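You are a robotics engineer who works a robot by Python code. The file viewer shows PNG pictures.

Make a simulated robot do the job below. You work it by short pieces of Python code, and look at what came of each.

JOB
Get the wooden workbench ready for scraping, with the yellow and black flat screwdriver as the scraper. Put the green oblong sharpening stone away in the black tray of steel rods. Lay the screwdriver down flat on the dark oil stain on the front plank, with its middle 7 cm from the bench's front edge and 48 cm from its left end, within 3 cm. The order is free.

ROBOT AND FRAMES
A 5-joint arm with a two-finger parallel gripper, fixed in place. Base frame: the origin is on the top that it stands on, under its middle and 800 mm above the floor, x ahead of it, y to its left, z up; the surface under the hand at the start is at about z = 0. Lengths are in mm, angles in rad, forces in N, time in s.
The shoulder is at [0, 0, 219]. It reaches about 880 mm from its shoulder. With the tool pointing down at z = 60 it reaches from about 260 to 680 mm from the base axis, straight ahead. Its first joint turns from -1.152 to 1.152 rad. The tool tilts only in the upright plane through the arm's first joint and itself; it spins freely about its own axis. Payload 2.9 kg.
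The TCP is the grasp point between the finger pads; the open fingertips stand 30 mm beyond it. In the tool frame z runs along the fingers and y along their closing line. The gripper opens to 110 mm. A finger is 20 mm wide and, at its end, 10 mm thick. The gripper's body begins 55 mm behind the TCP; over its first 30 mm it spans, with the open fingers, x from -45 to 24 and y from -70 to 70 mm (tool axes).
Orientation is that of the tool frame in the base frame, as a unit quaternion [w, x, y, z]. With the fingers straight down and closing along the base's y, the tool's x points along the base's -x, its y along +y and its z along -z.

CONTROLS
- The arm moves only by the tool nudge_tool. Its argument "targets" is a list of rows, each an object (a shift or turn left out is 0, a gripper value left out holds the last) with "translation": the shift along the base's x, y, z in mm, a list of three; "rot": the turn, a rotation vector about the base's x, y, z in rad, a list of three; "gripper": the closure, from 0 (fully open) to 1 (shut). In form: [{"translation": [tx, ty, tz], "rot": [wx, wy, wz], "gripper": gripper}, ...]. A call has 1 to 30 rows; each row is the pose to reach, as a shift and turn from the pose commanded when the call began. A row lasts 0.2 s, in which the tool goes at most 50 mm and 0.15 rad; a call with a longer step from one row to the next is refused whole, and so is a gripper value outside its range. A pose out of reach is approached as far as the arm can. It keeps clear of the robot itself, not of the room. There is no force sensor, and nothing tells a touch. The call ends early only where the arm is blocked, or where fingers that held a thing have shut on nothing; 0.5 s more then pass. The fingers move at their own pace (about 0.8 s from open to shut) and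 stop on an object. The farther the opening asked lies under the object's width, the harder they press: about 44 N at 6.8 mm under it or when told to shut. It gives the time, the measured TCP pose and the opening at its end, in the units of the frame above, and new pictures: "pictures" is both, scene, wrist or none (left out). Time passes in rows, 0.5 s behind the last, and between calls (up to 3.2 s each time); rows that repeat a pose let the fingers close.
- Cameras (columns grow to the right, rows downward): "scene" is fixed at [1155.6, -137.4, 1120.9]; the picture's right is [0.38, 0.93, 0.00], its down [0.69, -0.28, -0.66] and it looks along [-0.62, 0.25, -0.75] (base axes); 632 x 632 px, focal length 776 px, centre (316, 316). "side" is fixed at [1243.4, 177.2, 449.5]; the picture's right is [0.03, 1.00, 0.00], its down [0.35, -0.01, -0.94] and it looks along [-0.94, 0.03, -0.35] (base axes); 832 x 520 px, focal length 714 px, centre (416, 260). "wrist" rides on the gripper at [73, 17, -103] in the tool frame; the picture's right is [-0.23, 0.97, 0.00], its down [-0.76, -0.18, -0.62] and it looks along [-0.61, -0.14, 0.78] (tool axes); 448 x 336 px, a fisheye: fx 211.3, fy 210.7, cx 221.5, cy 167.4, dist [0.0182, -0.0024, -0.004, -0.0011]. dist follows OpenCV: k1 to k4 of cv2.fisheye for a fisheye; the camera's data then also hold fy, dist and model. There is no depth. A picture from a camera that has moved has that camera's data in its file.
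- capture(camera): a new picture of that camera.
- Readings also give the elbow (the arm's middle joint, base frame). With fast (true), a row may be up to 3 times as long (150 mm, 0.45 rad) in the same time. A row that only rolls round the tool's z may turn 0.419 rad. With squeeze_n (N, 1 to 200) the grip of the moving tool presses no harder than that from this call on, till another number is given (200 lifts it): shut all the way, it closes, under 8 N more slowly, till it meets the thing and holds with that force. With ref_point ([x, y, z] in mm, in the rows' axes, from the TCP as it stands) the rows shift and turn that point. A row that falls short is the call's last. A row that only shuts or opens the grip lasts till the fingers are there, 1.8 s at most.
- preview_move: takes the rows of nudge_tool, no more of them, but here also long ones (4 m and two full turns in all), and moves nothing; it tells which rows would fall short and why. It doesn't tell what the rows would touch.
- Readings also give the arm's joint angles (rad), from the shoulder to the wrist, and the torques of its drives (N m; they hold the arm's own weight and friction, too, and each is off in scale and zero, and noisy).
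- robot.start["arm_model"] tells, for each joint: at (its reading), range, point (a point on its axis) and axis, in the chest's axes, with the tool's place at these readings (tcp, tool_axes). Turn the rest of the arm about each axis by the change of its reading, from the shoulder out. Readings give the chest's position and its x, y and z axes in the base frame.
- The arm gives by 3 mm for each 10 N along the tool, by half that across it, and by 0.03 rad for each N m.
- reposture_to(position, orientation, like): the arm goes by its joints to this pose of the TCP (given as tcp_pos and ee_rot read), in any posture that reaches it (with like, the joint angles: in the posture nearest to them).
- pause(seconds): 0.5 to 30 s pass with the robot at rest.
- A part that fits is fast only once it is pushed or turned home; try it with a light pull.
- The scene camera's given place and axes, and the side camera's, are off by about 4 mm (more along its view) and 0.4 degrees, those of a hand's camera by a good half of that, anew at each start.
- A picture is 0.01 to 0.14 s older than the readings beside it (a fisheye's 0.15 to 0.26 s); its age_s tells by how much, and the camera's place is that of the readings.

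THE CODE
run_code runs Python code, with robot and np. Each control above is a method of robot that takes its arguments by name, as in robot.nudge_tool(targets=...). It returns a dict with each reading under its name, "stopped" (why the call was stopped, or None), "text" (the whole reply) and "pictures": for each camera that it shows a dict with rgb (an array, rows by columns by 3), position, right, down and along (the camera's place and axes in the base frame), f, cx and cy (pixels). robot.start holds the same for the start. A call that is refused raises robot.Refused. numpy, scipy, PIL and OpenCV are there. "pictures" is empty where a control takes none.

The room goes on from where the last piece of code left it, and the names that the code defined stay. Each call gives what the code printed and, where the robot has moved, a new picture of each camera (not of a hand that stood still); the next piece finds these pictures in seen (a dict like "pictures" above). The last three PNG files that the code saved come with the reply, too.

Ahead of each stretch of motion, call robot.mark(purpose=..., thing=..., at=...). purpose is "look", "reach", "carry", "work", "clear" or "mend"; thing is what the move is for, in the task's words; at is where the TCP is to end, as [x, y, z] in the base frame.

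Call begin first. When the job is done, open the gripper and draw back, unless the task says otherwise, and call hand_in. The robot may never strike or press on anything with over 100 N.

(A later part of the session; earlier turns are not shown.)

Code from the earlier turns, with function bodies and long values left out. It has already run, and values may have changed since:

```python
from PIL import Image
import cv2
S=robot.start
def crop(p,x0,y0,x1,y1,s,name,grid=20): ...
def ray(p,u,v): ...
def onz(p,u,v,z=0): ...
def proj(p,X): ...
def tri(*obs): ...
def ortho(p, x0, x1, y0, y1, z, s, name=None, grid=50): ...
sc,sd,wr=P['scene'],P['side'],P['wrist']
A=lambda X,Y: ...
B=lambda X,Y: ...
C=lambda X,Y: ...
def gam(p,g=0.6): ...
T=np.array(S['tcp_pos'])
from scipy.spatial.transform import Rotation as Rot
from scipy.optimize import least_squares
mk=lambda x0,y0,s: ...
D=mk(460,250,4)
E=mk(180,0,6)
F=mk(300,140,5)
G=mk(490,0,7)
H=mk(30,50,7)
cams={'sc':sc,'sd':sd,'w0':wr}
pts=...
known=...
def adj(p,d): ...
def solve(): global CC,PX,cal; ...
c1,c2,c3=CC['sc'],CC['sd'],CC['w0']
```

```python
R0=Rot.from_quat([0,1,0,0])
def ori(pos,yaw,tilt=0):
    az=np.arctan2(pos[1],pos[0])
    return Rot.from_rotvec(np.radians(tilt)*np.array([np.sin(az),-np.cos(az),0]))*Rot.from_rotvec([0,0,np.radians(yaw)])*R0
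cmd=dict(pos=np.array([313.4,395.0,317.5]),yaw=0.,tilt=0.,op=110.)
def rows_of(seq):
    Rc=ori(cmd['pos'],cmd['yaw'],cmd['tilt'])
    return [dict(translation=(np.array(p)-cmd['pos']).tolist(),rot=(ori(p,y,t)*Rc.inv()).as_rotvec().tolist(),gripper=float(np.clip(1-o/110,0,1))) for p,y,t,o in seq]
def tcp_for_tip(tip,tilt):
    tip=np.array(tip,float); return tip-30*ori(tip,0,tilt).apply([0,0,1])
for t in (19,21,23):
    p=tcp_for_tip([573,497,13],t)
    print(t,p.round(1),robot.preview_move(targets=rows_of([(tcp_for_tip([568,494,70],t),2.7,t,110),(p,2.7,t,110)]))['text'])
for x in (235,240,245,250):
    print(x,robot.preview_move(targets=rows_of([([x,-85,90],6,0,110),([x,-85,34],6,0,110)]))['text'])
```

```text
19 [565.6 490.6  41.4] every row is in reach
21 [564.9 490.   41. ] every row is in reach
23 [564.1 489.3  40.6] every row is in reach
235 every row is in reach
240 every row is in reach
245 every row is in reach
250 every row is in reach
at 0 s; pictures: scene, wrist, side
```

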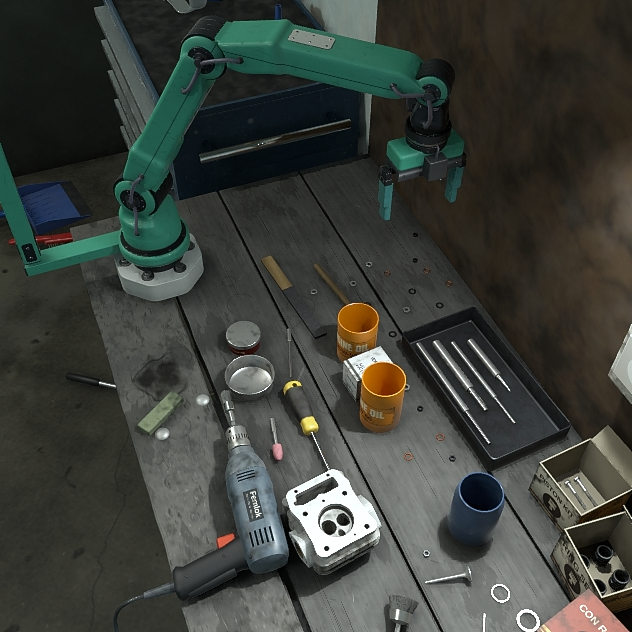

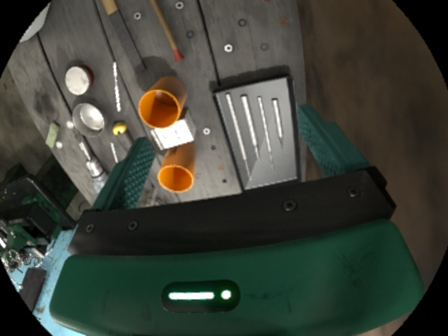

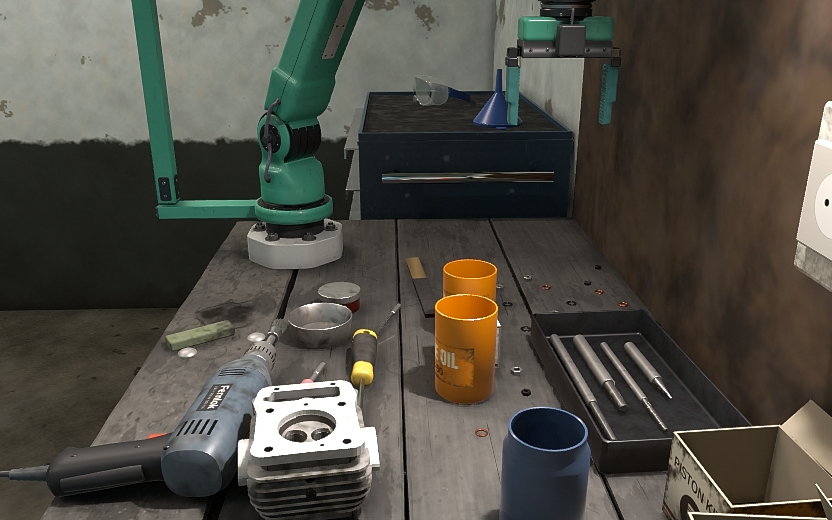

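```python
from math import comb
def curve(ctrl,yaw=None,tilt=None,op=None,n=None,vmax=42,turn=(0.,.9)):
    Pn=np.array([cmd['pos']]+[np.array(c,float) for c in ctrl]);m=len(Pn)-1
    t=np.linspace(0,1,400)[:,None]
    Q=sum(comb(m,i)*t**i*(1-t)**(m-i)*Pn[i] for i in range(m+1))
    L=np.r_[0,np.cumsum(np.linalg.norm(np.diff(Q,axis=0),axis=1))]+np.arange(400)*1e-9
    yaw=cmd['yaw'] if yaw is None else yaw;tilt=cmd['tilt'] if tilt is None else tilt;op=cmd['op'] if op is None else op
    if n is None: n=int(np.ceil(L[-1]/vmax))+3
    v=np.minimum(1,np.minimum(np.arange(n)+.7,n-np.arange(n)-.3)/3.2);s=np.cumsum(v)/v.sum()
    seq=[]
    for k in s:
        p=np.array([np.interp(k*L[-1],L,Q[:,j]) for j in range(3)])
        w=np.clip((k-turn[0])/(turn[1]-turn[0]),0,1);w=.5*w+.5*w*w*(3-2*w)
        seq.append((p,cmd['yaw']+w*(yaw-cmd['yaw']),cmd['tilt']+w*(tilt-cmd['tilt']),cmd['op']+w*(op-cmd['op'])))
    return seq
def run(seq,**kw):
    global last
    r=robot.nudge_tool(targets=rows_of(seq),**kw);last=r
    p,y,t,o=seq[-1];cmd.update(pos=np.array(p,float),yaw=y,tilt=t,op=o)
    print('stopped:',r['stopped']);print(r['text']);print('cmd',cmd)
    return r
ST=np.mean([PX[k] for k in('s1','s2','s3','s4')],0)
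u=(PX['s3']+PX['s4']-PX['s1']-PX['s2'])[:2];u/=np.linalg.norm(u)
yaw_s=np.degrees(np.arctan2(u[1],u[0]))-180
g=ST[:2]+17*u;print(ST,yaw_s,g)
seq=curve([[350,150,300],[g[0],g[1],240],[g[0],g[1],85]],yaw=yaw_s,op=52)
print(robot.preview_move(targets=rows_of(seq))['text'])
robot.mark(purpose='reach',thing='green oblong sharpening stone',at=[float(g[0]),float(g[1]),34.5])
r=run(seq)
```

```text
[346.38755418 -89.20358006  14.42083358] -56.46612495803568 [336.99624575 -75.03307105]
every row is in reach
stopped: None
time_s: 4.0
tcp_pos: [337.0, -76.5, 85.8]
ee_rot: [0.0, 0.473, 0.881, 0.0]
opening: 52.1
joint angles: [0.225, 0.265, 0.0, 2.229, 0.0, 0.649, 0.761]
joint torques: [0.37, -8.35, -0.11, -4.52, -0.08, -0.16, 0.02]
elbow: [116.6, -25.1, 543.3]
joints allow a turn about the tool's z of: [2.094, -3.665]
chest position: [0.3, 0.2, 219.1]
chest axes: [[1.0, 0.0, 0.0], [0.0, 1.0, 0.0], [0.0, 0.0, 1.0]]
cmd {'pos': array([336.99624575, -75.03307105,  85.        ]), 'yaw': np.float64(-56.46612495803568), 'tilt': np.float64(0.0), 'op': np.float64(52.0)}
at 4 s; pictures: scene, wrist, side
```

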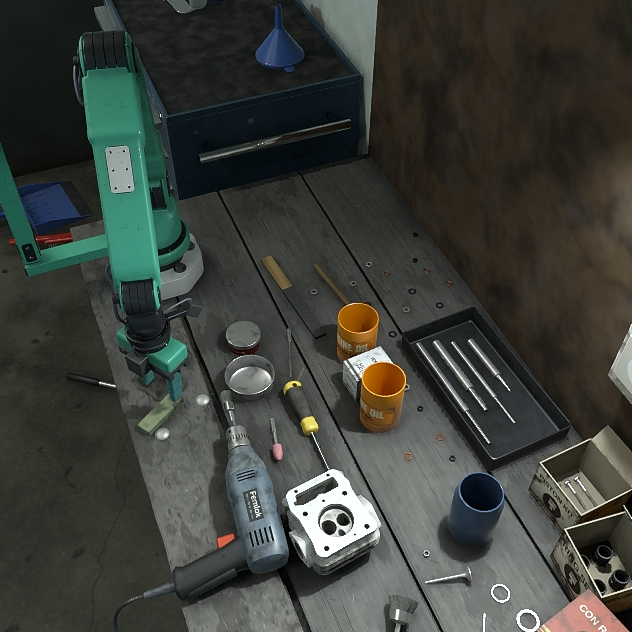

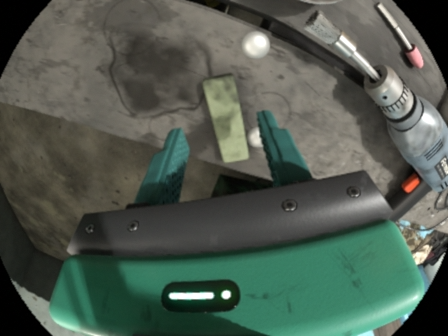

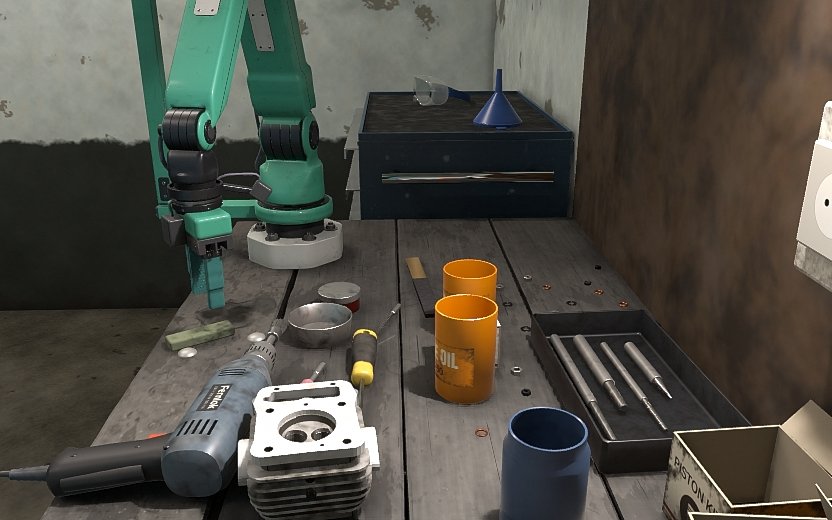

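```python
w1=seen['wrist'];sd1=seen['side'];sc1=seen['scene'];T1=np.array(r['tcp_pos'])
def RR(r): q=r['ee_rot'];return Rot.from_quat([q[1],q[2],q[3],q[0]])
def over(p,polys,x0,y0,x1,y1,s,name,g=.75):
    crop(gam(p,g),x0,y0,x1,y1,s,name,10 if s>5 else 20)
    im=np.array(Image.open(name))
    for X in polys:
        uv=(proj(p,np.array(X,float))-[x0,y0]+.5)*s
        for q in uv: cv2.circle(im,tuple(int(round(a)) for a in q),2,(255,0,0),-1)
        if len(uv)>1: cv2.polylines(im,[uv.round().astype(np.int32)],True,(255,0,0),1)
    Image.fromarray(im).save(name)
def tips(r):
    h=r['opening']/2
    return [RR(r).apply([[10,s*h,30],[10,s*(h+10),30],[-10,s*(h+10),30],[-10,s*h,30]])+r['tcp_pos'] for s in(1,-1)]
polys=[[PX[k] for k in('s1','s2','s4','s3')],[PX['bolt1']],[PX['bolt2']]]+tips(r)
over(adj(w1,cal[12:]),polys,150,20,310,180,6,'a.png')
over(adj(sd1,cal[6:12]),polys,150,260,280,370,8,'b.png')
over(adj(sc1,cal[:6]),polys,120,350,220,450,9,'c.png')
```

```text
at 4 s; pictures: a.png, b.png, c.png
```

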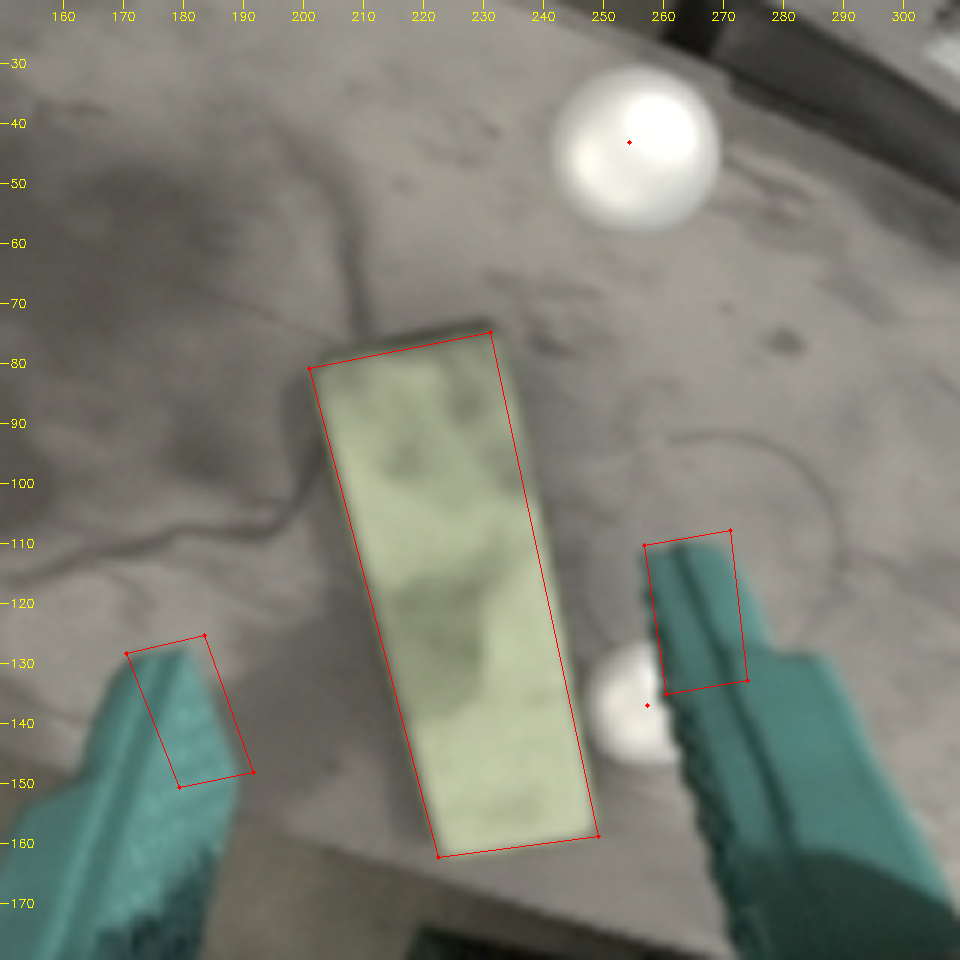

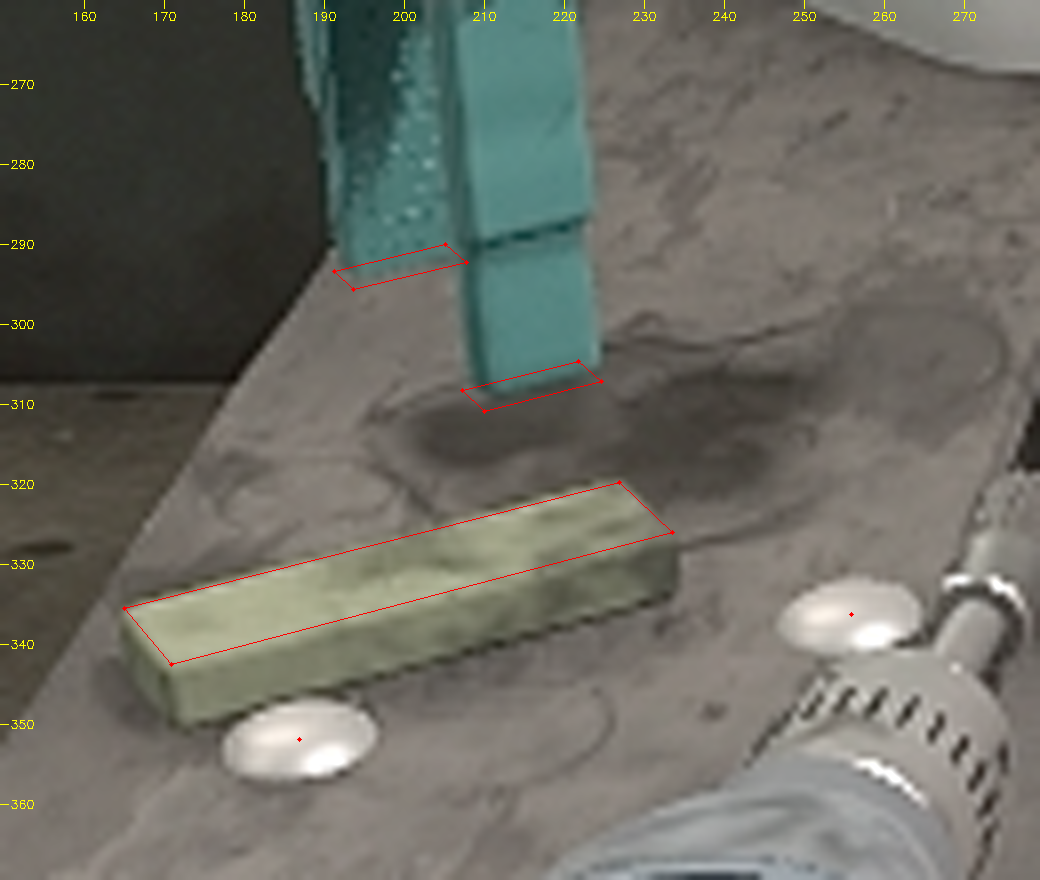

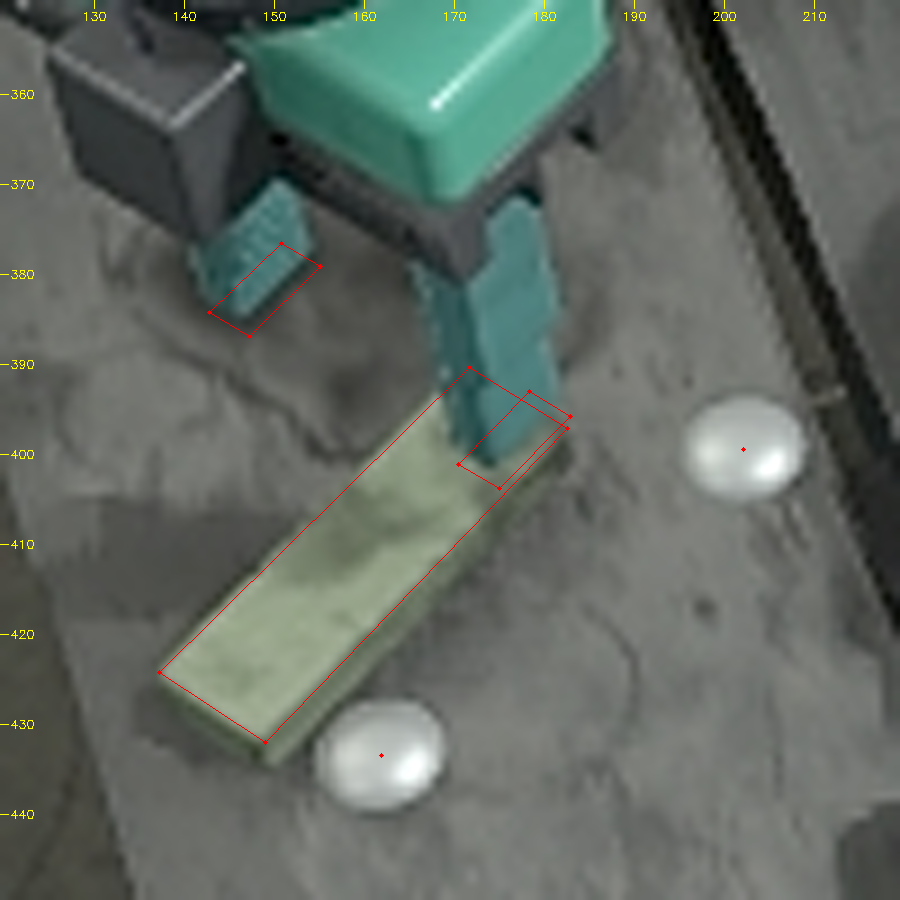

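```python
n_=np.array([u[1],-u[0]]);g2=g+2.5*n_
robot.mark(purpose='reach',thing='green oblong sharpening stone',at=[float(g2[0]),float(g2[1]),33.])
seq=curve([[g2[0],g2[1],60],[g2[0],g2[1],33]],n=4,op=44)
seq+=[(seq[-1][0],seq[-1][1],0,0)]
r=run(seq,squeeze_n=16,pictures='both')
```

```text
stopped: None
time_s: 8.1
tcp_pos: [338.4, -75.0, 31.6]
ee_rot: [-0.001, 0.473, 0.881, 0.0]
opening: 0.0
joint angles: [0.218, 0.408, 0.0, 2.243, 0.0, 0.494, 0.768]
joint torques: [-0.22, -9.7, -0.55, -3.12, -0.18, -0.12, -0.03]
elbow: [158.9, -33.4, 518.9]
joints allow a turn about the tool's z of: [2.094, -3.665]
chest position: [0.3, 0.2, 219.1]
chest axes: [[1.0, 0.0, 0.0], [0.0, 1.0, 0.0], [0.0, 0.0, 1.0]]
cmd {'pos': array([339.08014413, -73.65199628,  33.        ]), 'yaw': np.float64(-56.46612495803568), 'tilt': 0, 'op': 0}
at 8 s; pictures: scene, wrist, side
```

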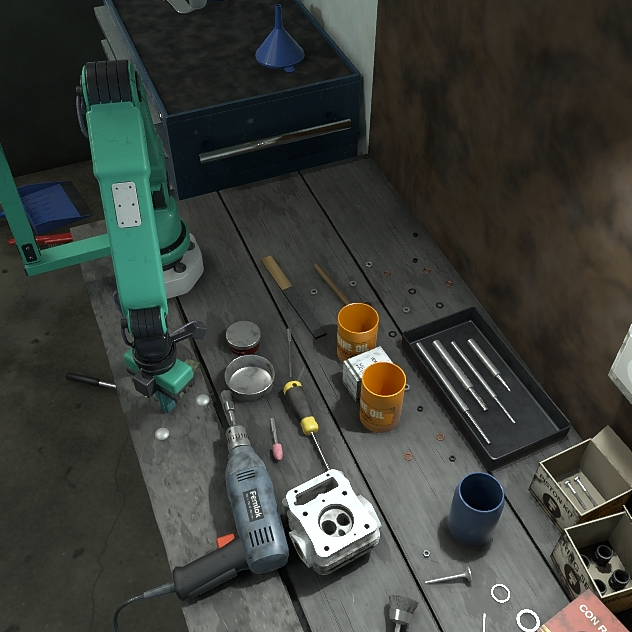

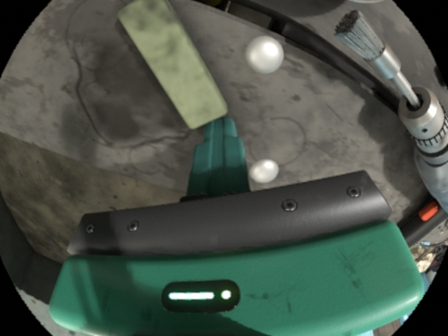

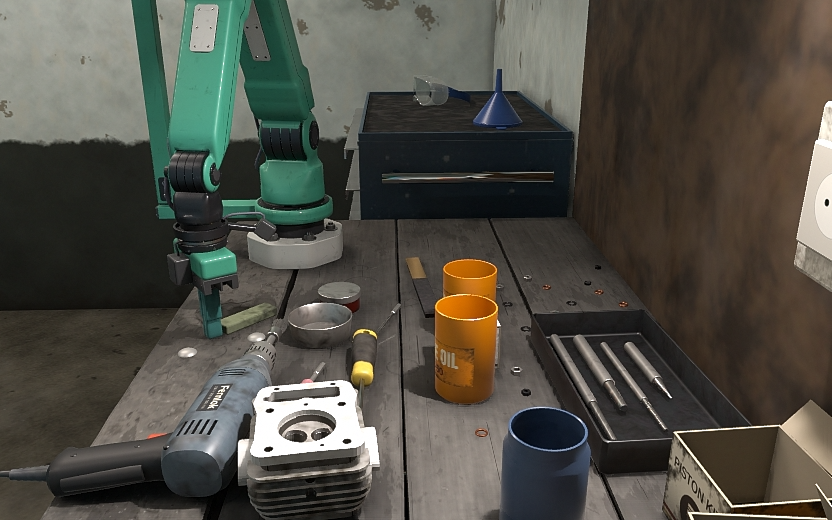

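```python
w2=seen['wrist'];sd2=seen['side'];sc2=seen['scene']
polys=[[PX['bolt1']],[PX['bolt2']]]+tips(r)
over(adj(w2,cal[12:]),polys,100,0,300,200,5,'a.png')
over(adj(sd2,cal[6:12]),polys,170,270,300,370,8,'b.png')
over(adj(r['pictures']['wrist'],cal[12:]),polys,100,0,300,200,5,'c.png')
```

```text
at 8 s; pictures: a.png, b.png, c.png
```

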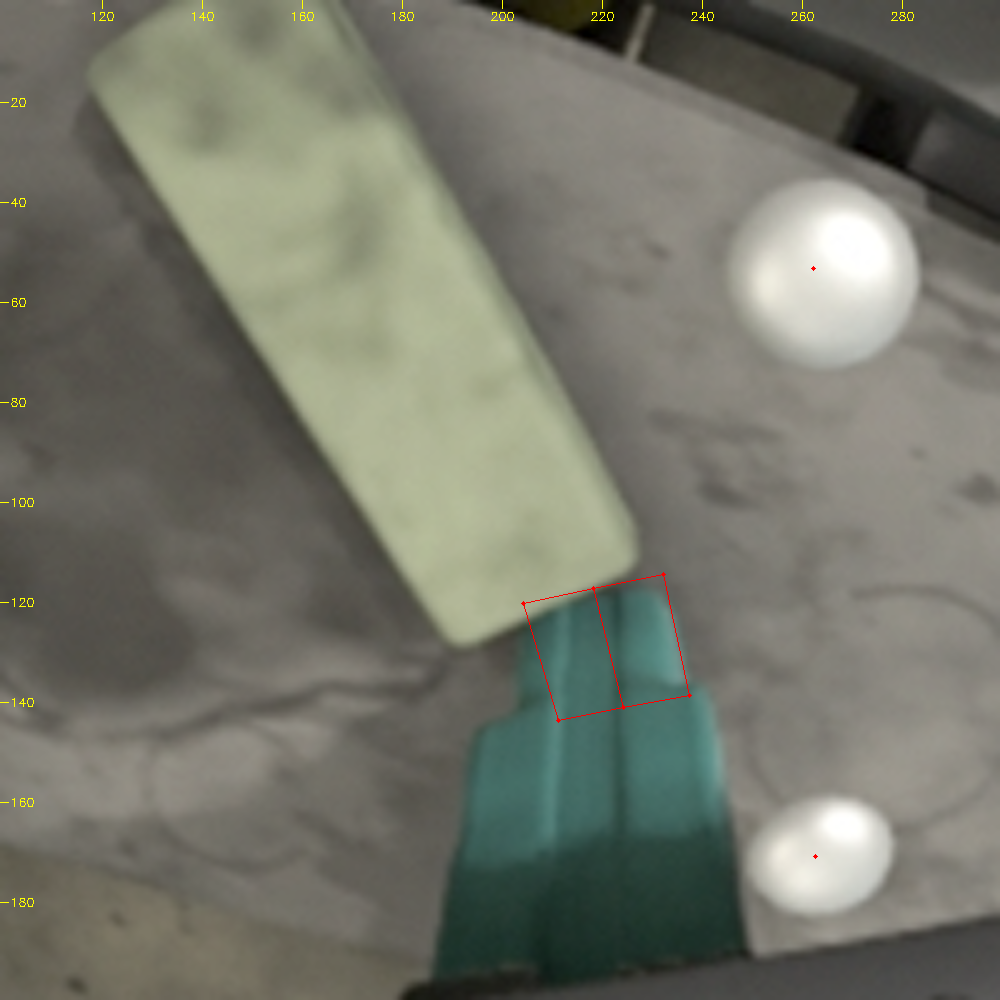

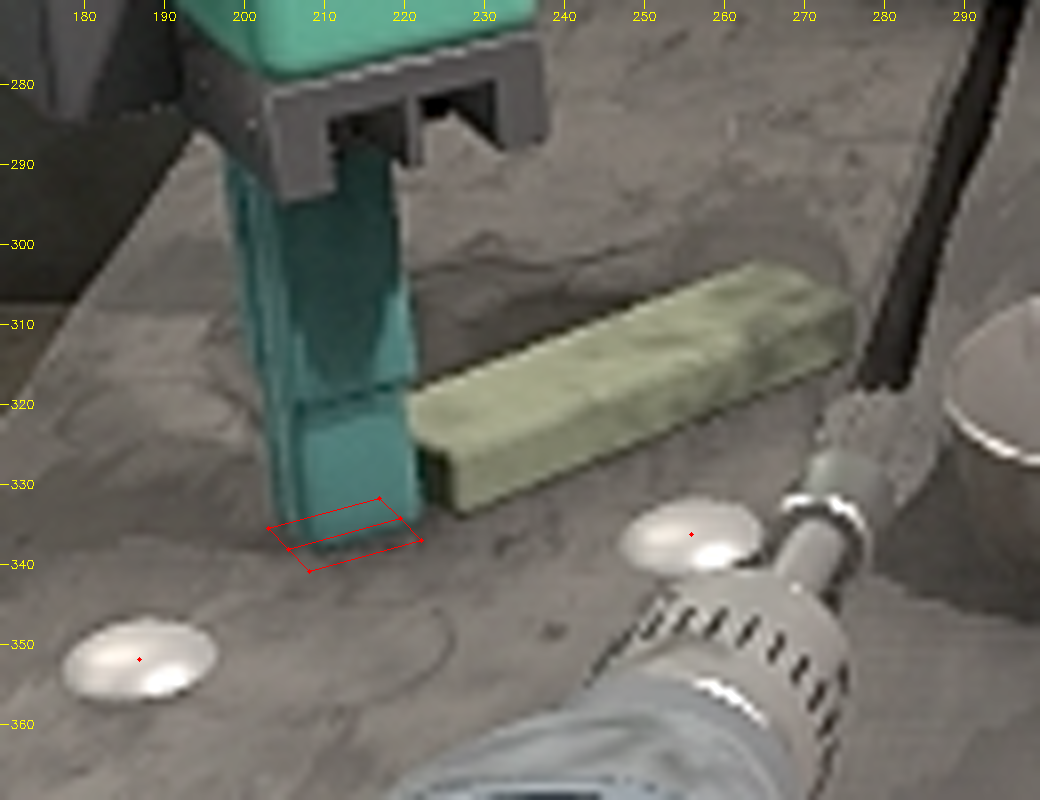

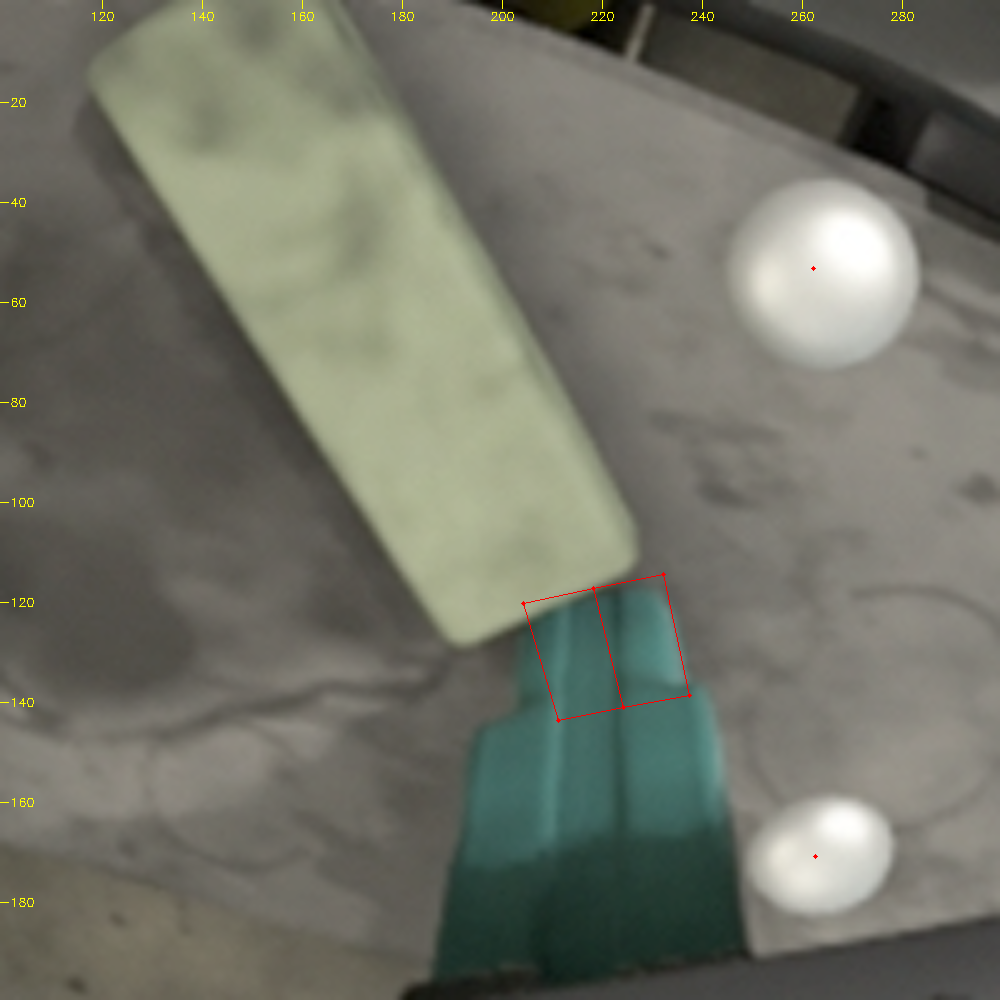

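```python
I=mk(100,0,5);J=mk(170,270,8)
cw=adj(w2,cal[12:]);cs=adj(sd2,cal[6:12])
k1=onz(cw,*I(452,652),14.4);k2=onz(cw,*I(634,568),14.4);k3=onz(cw,*I(84,76),14.4);k4=onz(cw,*I(315,0),14.4)
print(k1,k2,k3,k4,np.linalg.norm(k1-k2),np.linalg.norm(k1-k3))
print(tri((cw,*I(634,568)),(cs,*J(452,451))),tri((cw,*I(84,76)),(cs,*J(765,258))),onz(cs,*J(853,295),14.4))
for a,b in((k1,k3),(k2,k4)): print(np.degrees(np.arctan2(*(b-a)[[1,0]])))
u2=((k3-k1)/np.linalg.norm(k3-k1)+(k4-k2)/np.linalg.norm(k4-k2))[:2];u2/=np.linalg.norm(u2)
ST2=(k1+k2)[:2]/2+43.5*u2;print(ST2,u2,np.linalg.norm(ST2-ST[:2]))
```

```text
[316.91512239 -76.04841404  14.4       ] [334.80010097 -56.57207043  14.4       ] [253.51429421 -16.95062828  14.4       ] [277.97001572  -3.25268217  14.4       ] 26.44239813475045 86.6730251886268
(array([334.6, -56.1,  15.3]), [np.float64(0.1), np.float64(0.1)]) (array([253.5, -16. ,  14.9]), [np.float64(1.0), np.float64(1.0)]) [269.83605166   3.69593117  14.4       ]
137.01181735848093
136.82551985472296
[294.08586992 -36.59818365] [-0.73038487  0.68303583] 74.1808190076535
at 8 s; pictures: none, as the robot has not moved
```

```python
yaw2=np.degrees(np.arctan2(u2[1],u2[0]))-180
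n2=np.array([u2[1],-u2[0]]);g3=ST2+16*u2+1.2*n2
robot.mark(purpose='mend',thing='green oblong sharpening stone',at=[float(g3[0]),float(g3[1]),33.5])
p0=cmd['pos']
seq=curve([[p0[0]+1,p0[1]-1,78],[p0[0]-10,p0[1]+10,88],[g3[0],g3[1],90],[g3[0],g3[1],66]],yaw=yaw2,op=52,n=7,turn=(.15,.8))
r=run(seq,pictures='wrist')
cw=adj(r['pictures']['wrist'],cal[12:])
box=[np.r_[ST2+a*43.5*u2+b*13.2*n2,14.4] for a,b in((1,1),(1,-1),(-1,-1),(-1,1))]
over(cw,[box]+tips(r),140,20,320,190,5,'a.png')
```

```text
stopped: None
time_s: 10.0
tcp_pos: [283.0, -25.2, 65.7]
ee_rot: [0.0, 0.37, 0.929, 0.001]
opening: 52.3
joint angles: [0.086, 0.182, 0.0, 2.443, 0.0, 0.517, 0.668]
joint torques: [-0.14, -7.21, -0.13, -2.97, -0.19, -0.25, 0.01]
elbow: [87.9, -8.6, 548.0]
joints allow a turn about the tool's z of: [2.269, -3.665]
chest position: [0.3, 0.2, 219.1]
chest axes: [[1.0, 0.0, 0.0], [0.0, 1.0, 0.0], [0.0, 0.0, 1.0]]
cmd {'pos': array([283.21935503, -24.79314853,  66.        ]), 'yaw': np.float64(-43.081331393398074), 'tilt': np.float64(0.0), 'op': np.float64(52.0)}
at 10 s; pictures: scene, wrist, side, a.png
```

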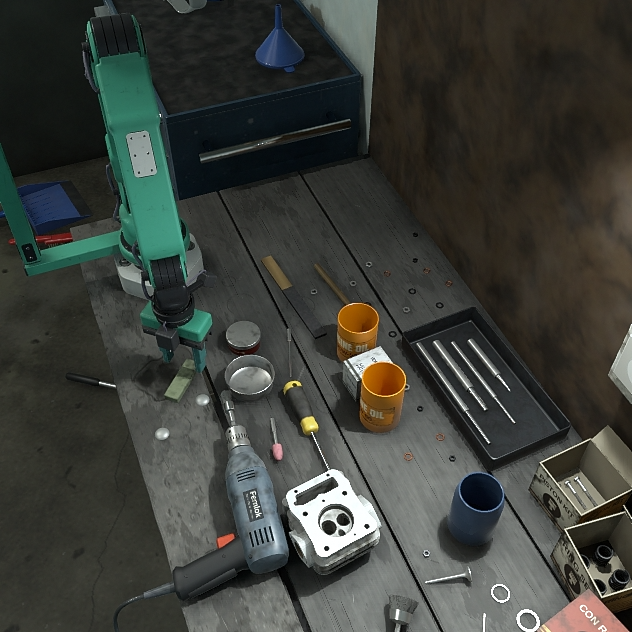

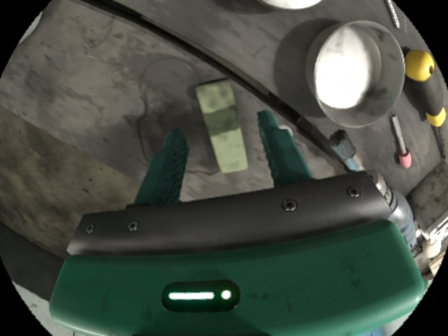

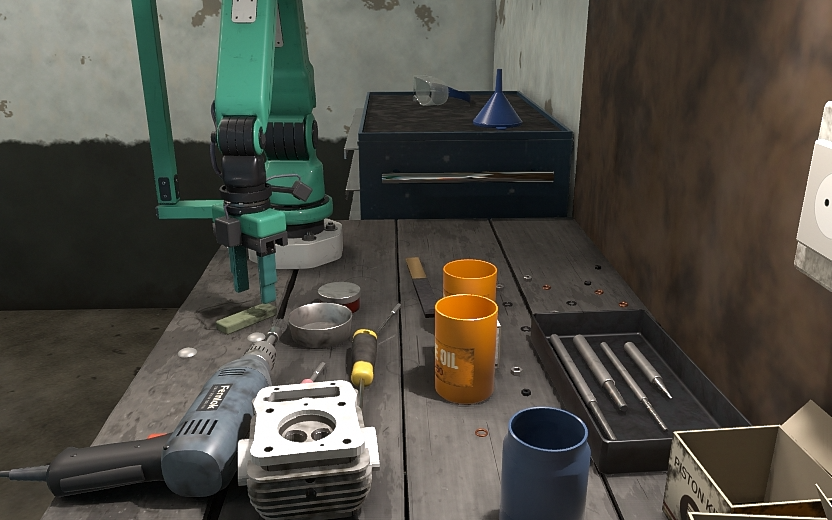

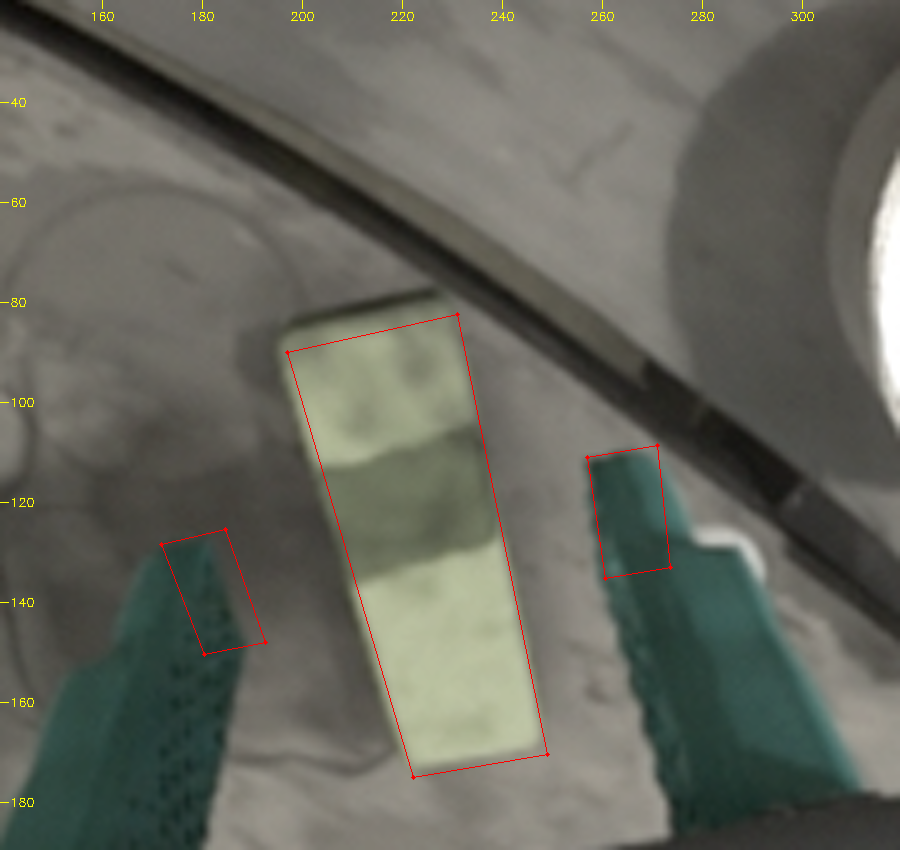

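```python
w3=seen['wrist']
g4=g3+2*u2
robot.mark(purpose='mend',thing='green oblong sharpening stone',at=[float(g4[0]),float(g4[1]),33.5])
seq=curve([[g4[0],g4[1],33.5]],n=3,op=44)
seq+=[(seq[-1][0],seq[-1][1],0,0)]
r=run(seq,squeeze_n=16,pictures='wrist')
cw=adj(r['pictures']['wrist'],cal[12:])
over(cw,[box]+tips(r),140,40,320,210,5,'a.png')
crop(gam(w3),380,30,448,190,6,'b.png',10)
```

```text
stopped: None
time_s: 12.6
tcp_pos: [280.3, -24.0, 34.0]
ee_rot: [0.0, 0.369, 0.93, 0.001]
opening: 27.6
joint angles: [0.086, 0.286, 0.0, 2.457, 0.0, 0.398, 0.67]
joint torques: [0.3, -8.3, 0.11, -2.73, -0.24, -0.22, -0.06]
elbow: [126.7, -11.2, 539.1]
joints allow a turn about the tool's z of: [2.269, -3.665]
chest position: [0.3, 0.2, 219.1]
chest axes: [[1.0, 0.0, 0.0], [0.0, 1.0, 0.0], [0.0, 0.0, 1.0]]
cmd {'pos': array([281.75858529, -23.42707687,  33.5       ]), 'yaw': np.float64(-43.081331393398074), 'tilt': 0, 'op': 0}
at 13 s; pictures: scene, wrist, side, a.png, b.png
```

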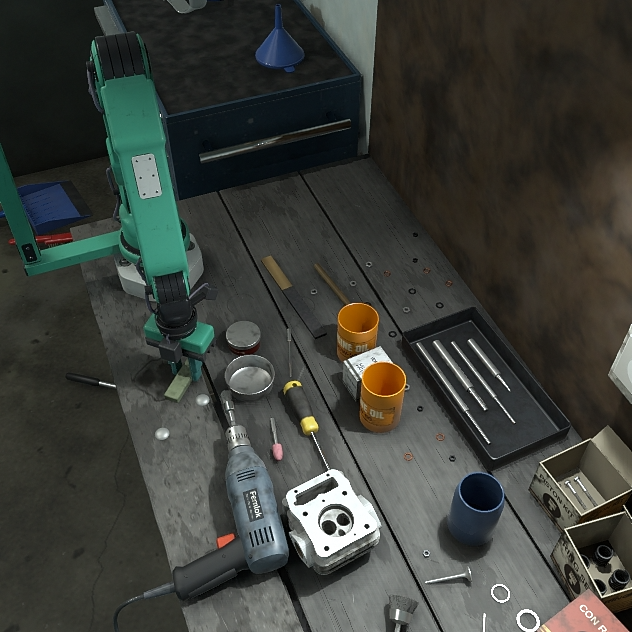

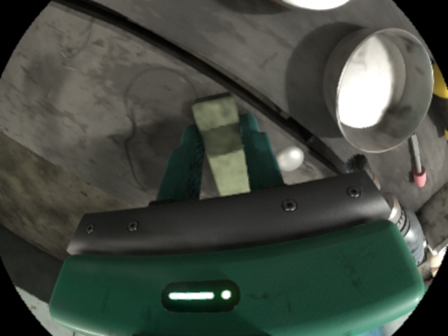

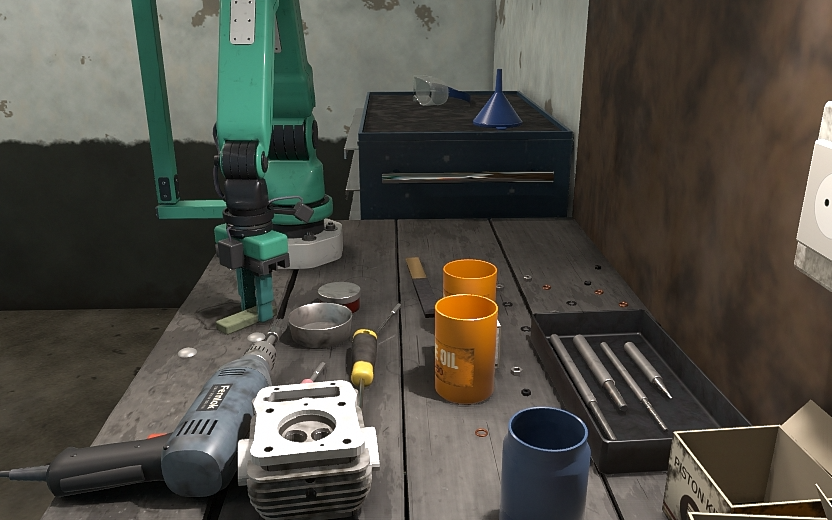

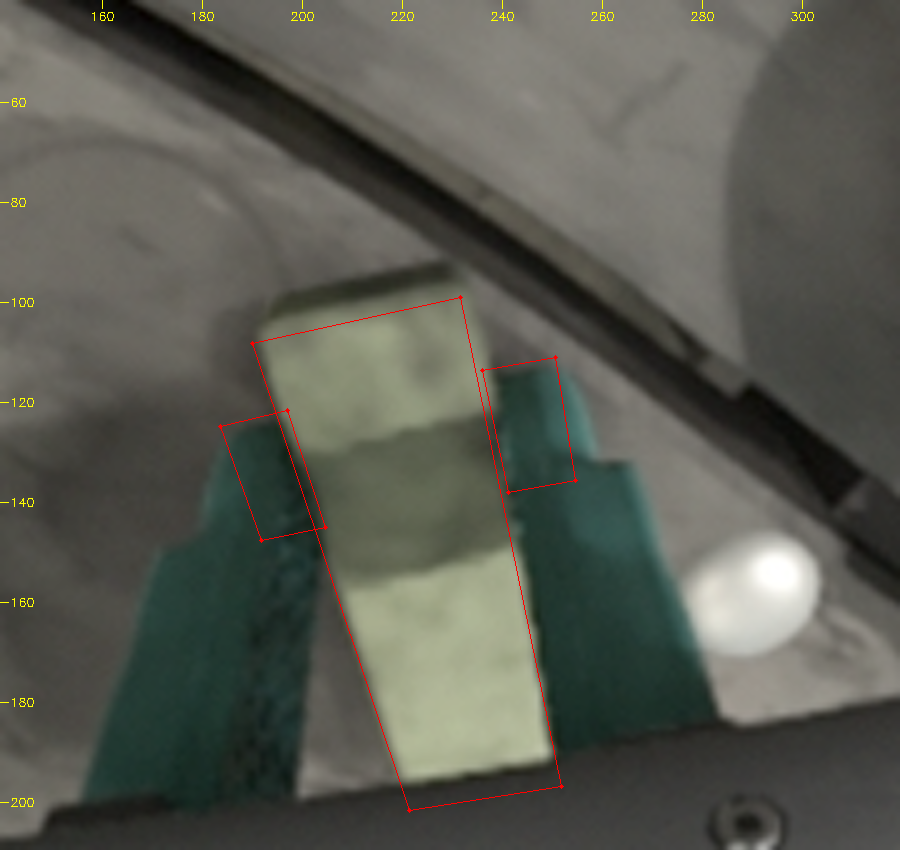

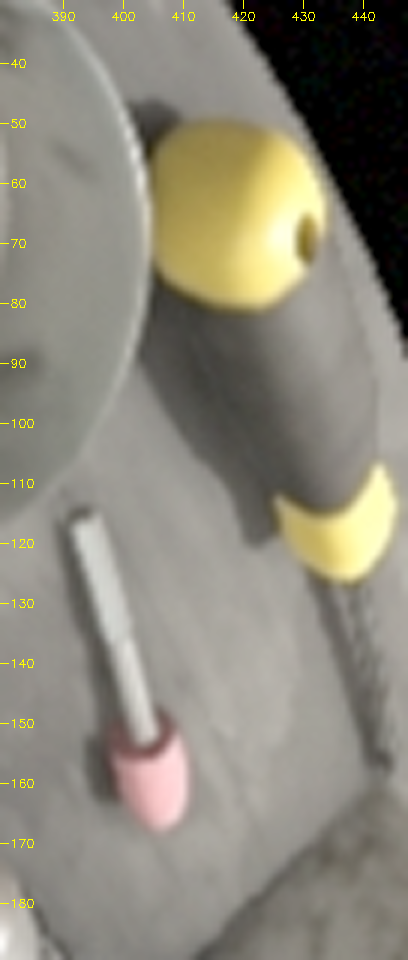

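```python
TILT=21.
stone_t=np.array([[x,y,z] for x in(27.5,-60.5) for y in(-14,14) for z in(19.6,34)])
body_t=np.array([[x,y,z] for x in(-45,30) for y in(-64,64) for z in(-55,-110)])
fing_t=lambda op:np.array([[x,y,30] for x in(-10,10) for y in(-op/2-10,op/2+10)])
hov=tcp_for_tip([574,496,58],TILT)
p0=cmd['pos']
seq=curve([[p0[0],p0[1],235],[400,200,230],[hov[0]-15,hov[1]-15,230],hov],yaw=3,tilt=TILT,vmax=40,turn=(.06,.88))
for p,y,t,o in seq:
    R=ori(p,y,t);s_=R.apply(stone_t)+p;b_=R.apply(body_t)+p;w_=R.apply([0,0,-201])+p
    print(p.round(),round(y),round(t),'stone low',s_[:,2].min().round(),'body ymax',b_[:,1].max().round(),'wrist d',np.linalg.norm(w_-[0,0,219]).round())
print(robot.preview_move(targets=rows_of(seq))['text'])
pf=tcp_for_tip([574,497,13],TILT);R=ori(pf,3,TILT)
print((R.apply(stone_t)+pf).round(1));print((R.apply(fing_t(35))+pf).round(1),R.as_matrix().round(3),np.linalg.norm(R.apply([0,0,-201])+pf-[0,0,219]))
print('screwdriver tip',[onz(adj(w3,cal[12:]),443.5,157,z) for z in(8,12,16)])
```

```text
[282. -23.  42.] -43 0 stone low 8.0 body ymax 44.0 wrist d 284.0
[283. -22.  62.] -43 0 stone low 28.0 body ymax 46.0 wrist d 287.0
[286. -15.  93.] -42 0 stone low 58.0 body ymax 53.0 wrist d 295.0
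[295.   2. 126.] -40 1 stone low 91.0 body ymax 70.0 wrist d 310.0
[308.  25. 152.] -38 2 stone low 117.0 body ymax 94.0 wrist d 329.0
[323.  54. 172.] -35 4 stone low 136.0 body ymax 123.0 wrist d 350.0
[339.  84. 186.] -32 5 stone low 150.0 body ymax 153.0 wrist d 372.0
[357. 116. 197.] -29 7 stone low 160.0 body ymax 185.0 wrist d 394.0
[374. 149. 204.] -25 8 stone low 166.0 body ymax 217.0 wrist d 417.0
[392. 182. 208.] -22 10 stone low 169.0 body ymax 249.0 wrist d 440.0
[410. 215. 210.] -18 11 stone low 171.0 body ymax 280.0 wrist d 463.0
[429. 249. 210.] -14 13 stone low 170.0 body ymax 311.0 wrist d 487.0
[447. 282. 208.] -11 15 stone low 168.0 body ymax 342.0 wrist d 511.0
[465. 315. 204.] -7 16 stone low 163.0 body ymax 373.0 wrist d 536.0
[483. 347. 198.] -4 18 stone low 157.0 body ymax 403.0 wrist d 561.0
[501. 379. 190.] -2 19 stone low 148.0 body ymax 433.0 wrist d 586.0
[519. 411. 178.] 1 20 stone low 135.0 body ymax 462.0 wrist d 611.0
[536. 440. 161.] 3 21 stone low 119.0 body ymax 491.0 wrist d 635.0
[551. 466. 139.] 3 21 stone low 96.0 body ymax 516.0 wrist d 658.0
[561. 482. 113.] 3 21 stone low 70.0 body ymax 532.0 wrist d 673.0
[565. 488.  94.] 3 21 stone low 52.0 body ymax 538.0 wrist d 677.0
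[566. 489.  86.] 3 21 stone low 43.0 body ymax 539.0 wrist d 678.0
every row is in reach
[[546.  480.5  11.9]
 [549.9 483.8  -1.6]
 [543.6 507.7  18. ]
 [547.5 511.    4.6]
 [630.4 482.   36.7]
 [634.3 485.4  23.3]
 [628.  509.3  42.9]
 [631.9 512.6  29.5]]
[[585.9 470.5   9.8]
 [581.3 523.9  21.9]
 [566.7 470.1   4.1]
 [562.1 523.5  16.2]] [[-0.959 -0.083  0.271]
 [-0.018  0.972  0.235]
 [-0.283  0.22  -0.934]] 676.5520225701958
screwdriver tip [array([579.58967861, 130.89805183,   8.        ]), array([571.28158776, 128.52807456,  12.        ]), array([562.97349691, 126.15809729,  16.        ])]
at 13 s; pictures: scene, wrist, side
```

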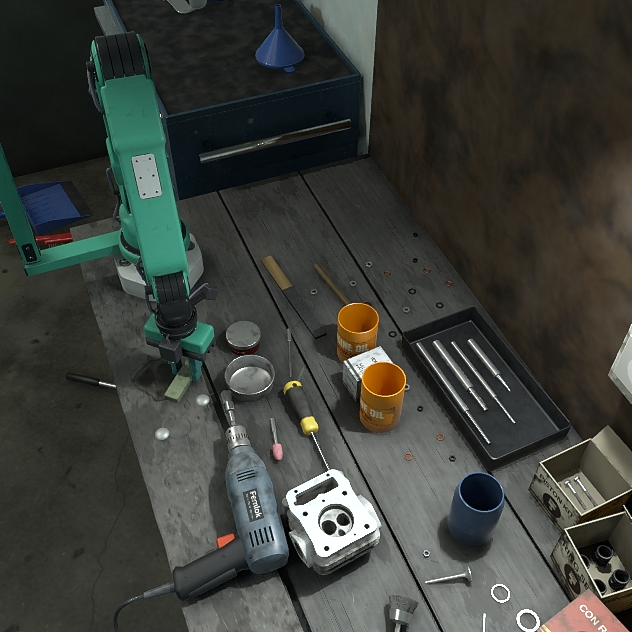

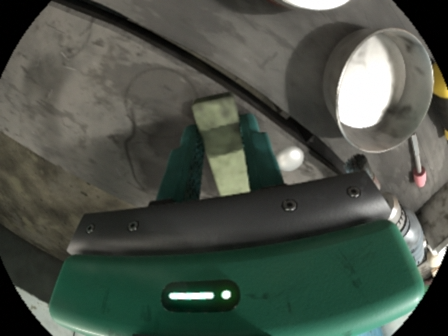

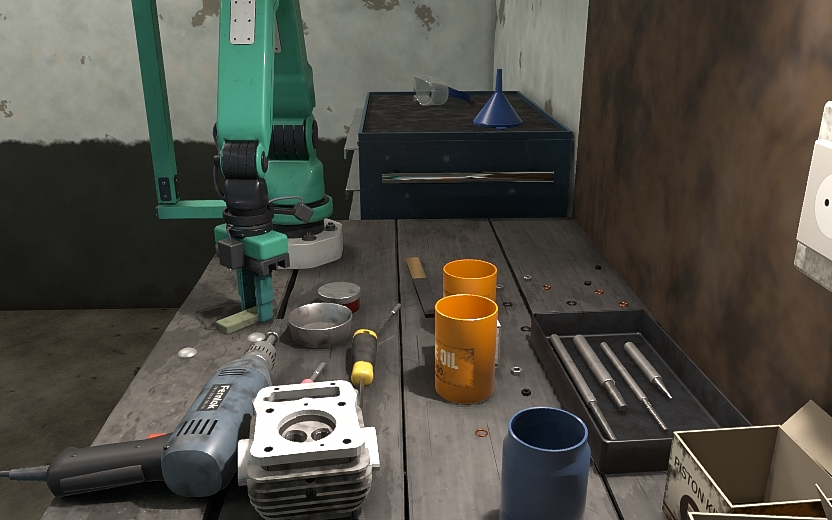

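```python
hov=tcp_for_tip([572,496,58],TILT)
seq=curve([[p0[0],p0[1],235],[400,200,230],[hov[0]-15,hov[1]-15,230],hov],yaw=3,tilt=TILT,vmax=40,turn=(.06,.88))
robot.mark(purpose='carry',thing='green oblong sharpening stone',at=[564.,490.,44.])
r=run(seq,pictures='wrist')
```

```text
stopped: None
time_s: 17.7
tcp_pos: [563.2, 490.2, 85.2]
ee_rot: [0.138, -0.027, 0.983, 0.115]
opening: 27.6
joint angles: [-0.716, 1.292, 0.0, 0.401, 0.0, 1.087, 0.663]
joint torques: [0.18, -18.94, -0.46, -6.12, -0.21, -0.69, -0.07]
elbow: [253.1, 220.5, 284.0]
joints allow a turn about the tool's z of: [2.269, -3.665]
chest position: [0.3, 0.2, 219.1]
chest axes: [[1.0, 0.0, 0.0], [0.0, 1.0, 0.0], [0.0, 0.0, 1.0]]
cmd {'pos': array([563.87743203, 488.95665434,  86.00741279]), 'yaw': np.float64(3.0), 'tilt': np.float64(21.0), 'op': np.float64(0.0)}
at 18 s; pictures: scene, wrist, side
```

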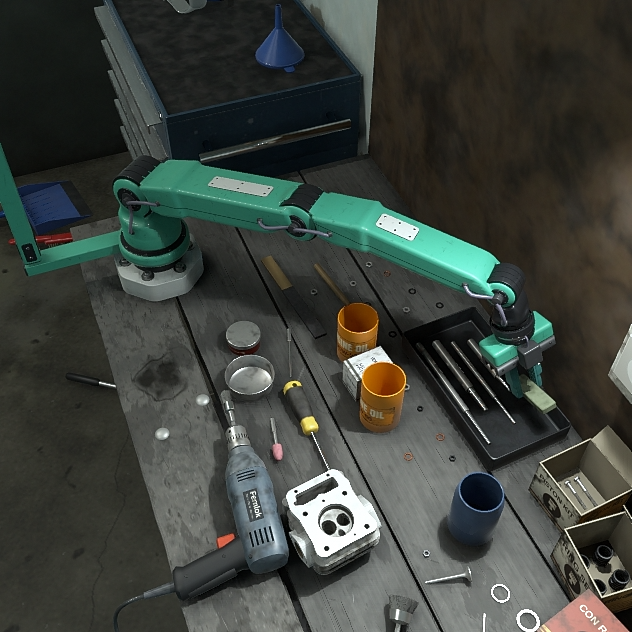

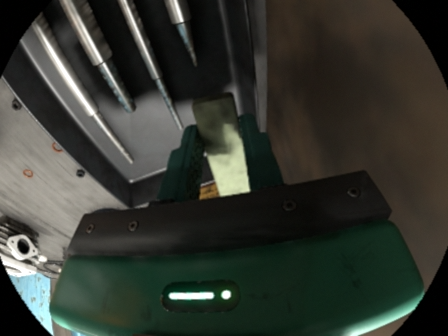

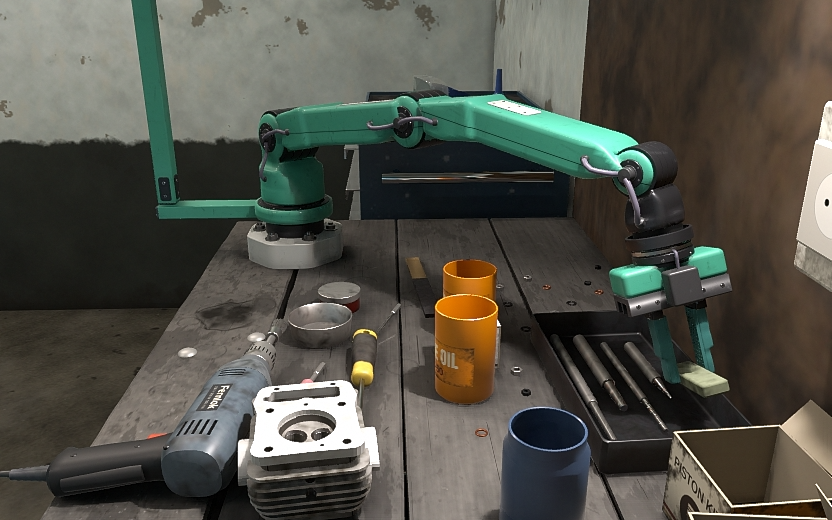

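```python
w4=seen['wrist'];sd4=seen['side'];sc4=seen['scene']
R=RR(r);tp=np.array(r['tcp_pos'])
s_=R.apply(stone_t)+tp
foot=s_[[1,3,7,5]].copy();foot[:,2]=4
ft=[t-[0,0,42] for t in tips(r)]
floor=[np.array([361,515,4.])+k*np.array([287,16,0]) for k in np.linspace(0,1,10)]+[np.array([648,531,4.])+k*np.array([7,-148,0]) for k in np.linspace(0,1,6)]
polys=[s_[[0,2,6,4]],foot,[[533.8,494.6,8.3]],[[595.6,465.7,8.4]],[[554.8,432.2,10.7]]]+tips(r)+ft+[[f] for f in floor]
over(adj(w4,cal[12:]),polys,100,20,300,220,5,'a.png',.55)
over(adj(sd4,cal[6:12]),polys,620,330,760,460,7,'b.png',.6)
over(adj(sc4,cal[:6]),polys,470,350,590,470,8,'c.png',.6)
```

```text
at 18 s; pictures: a.png, b.png, c.png
```

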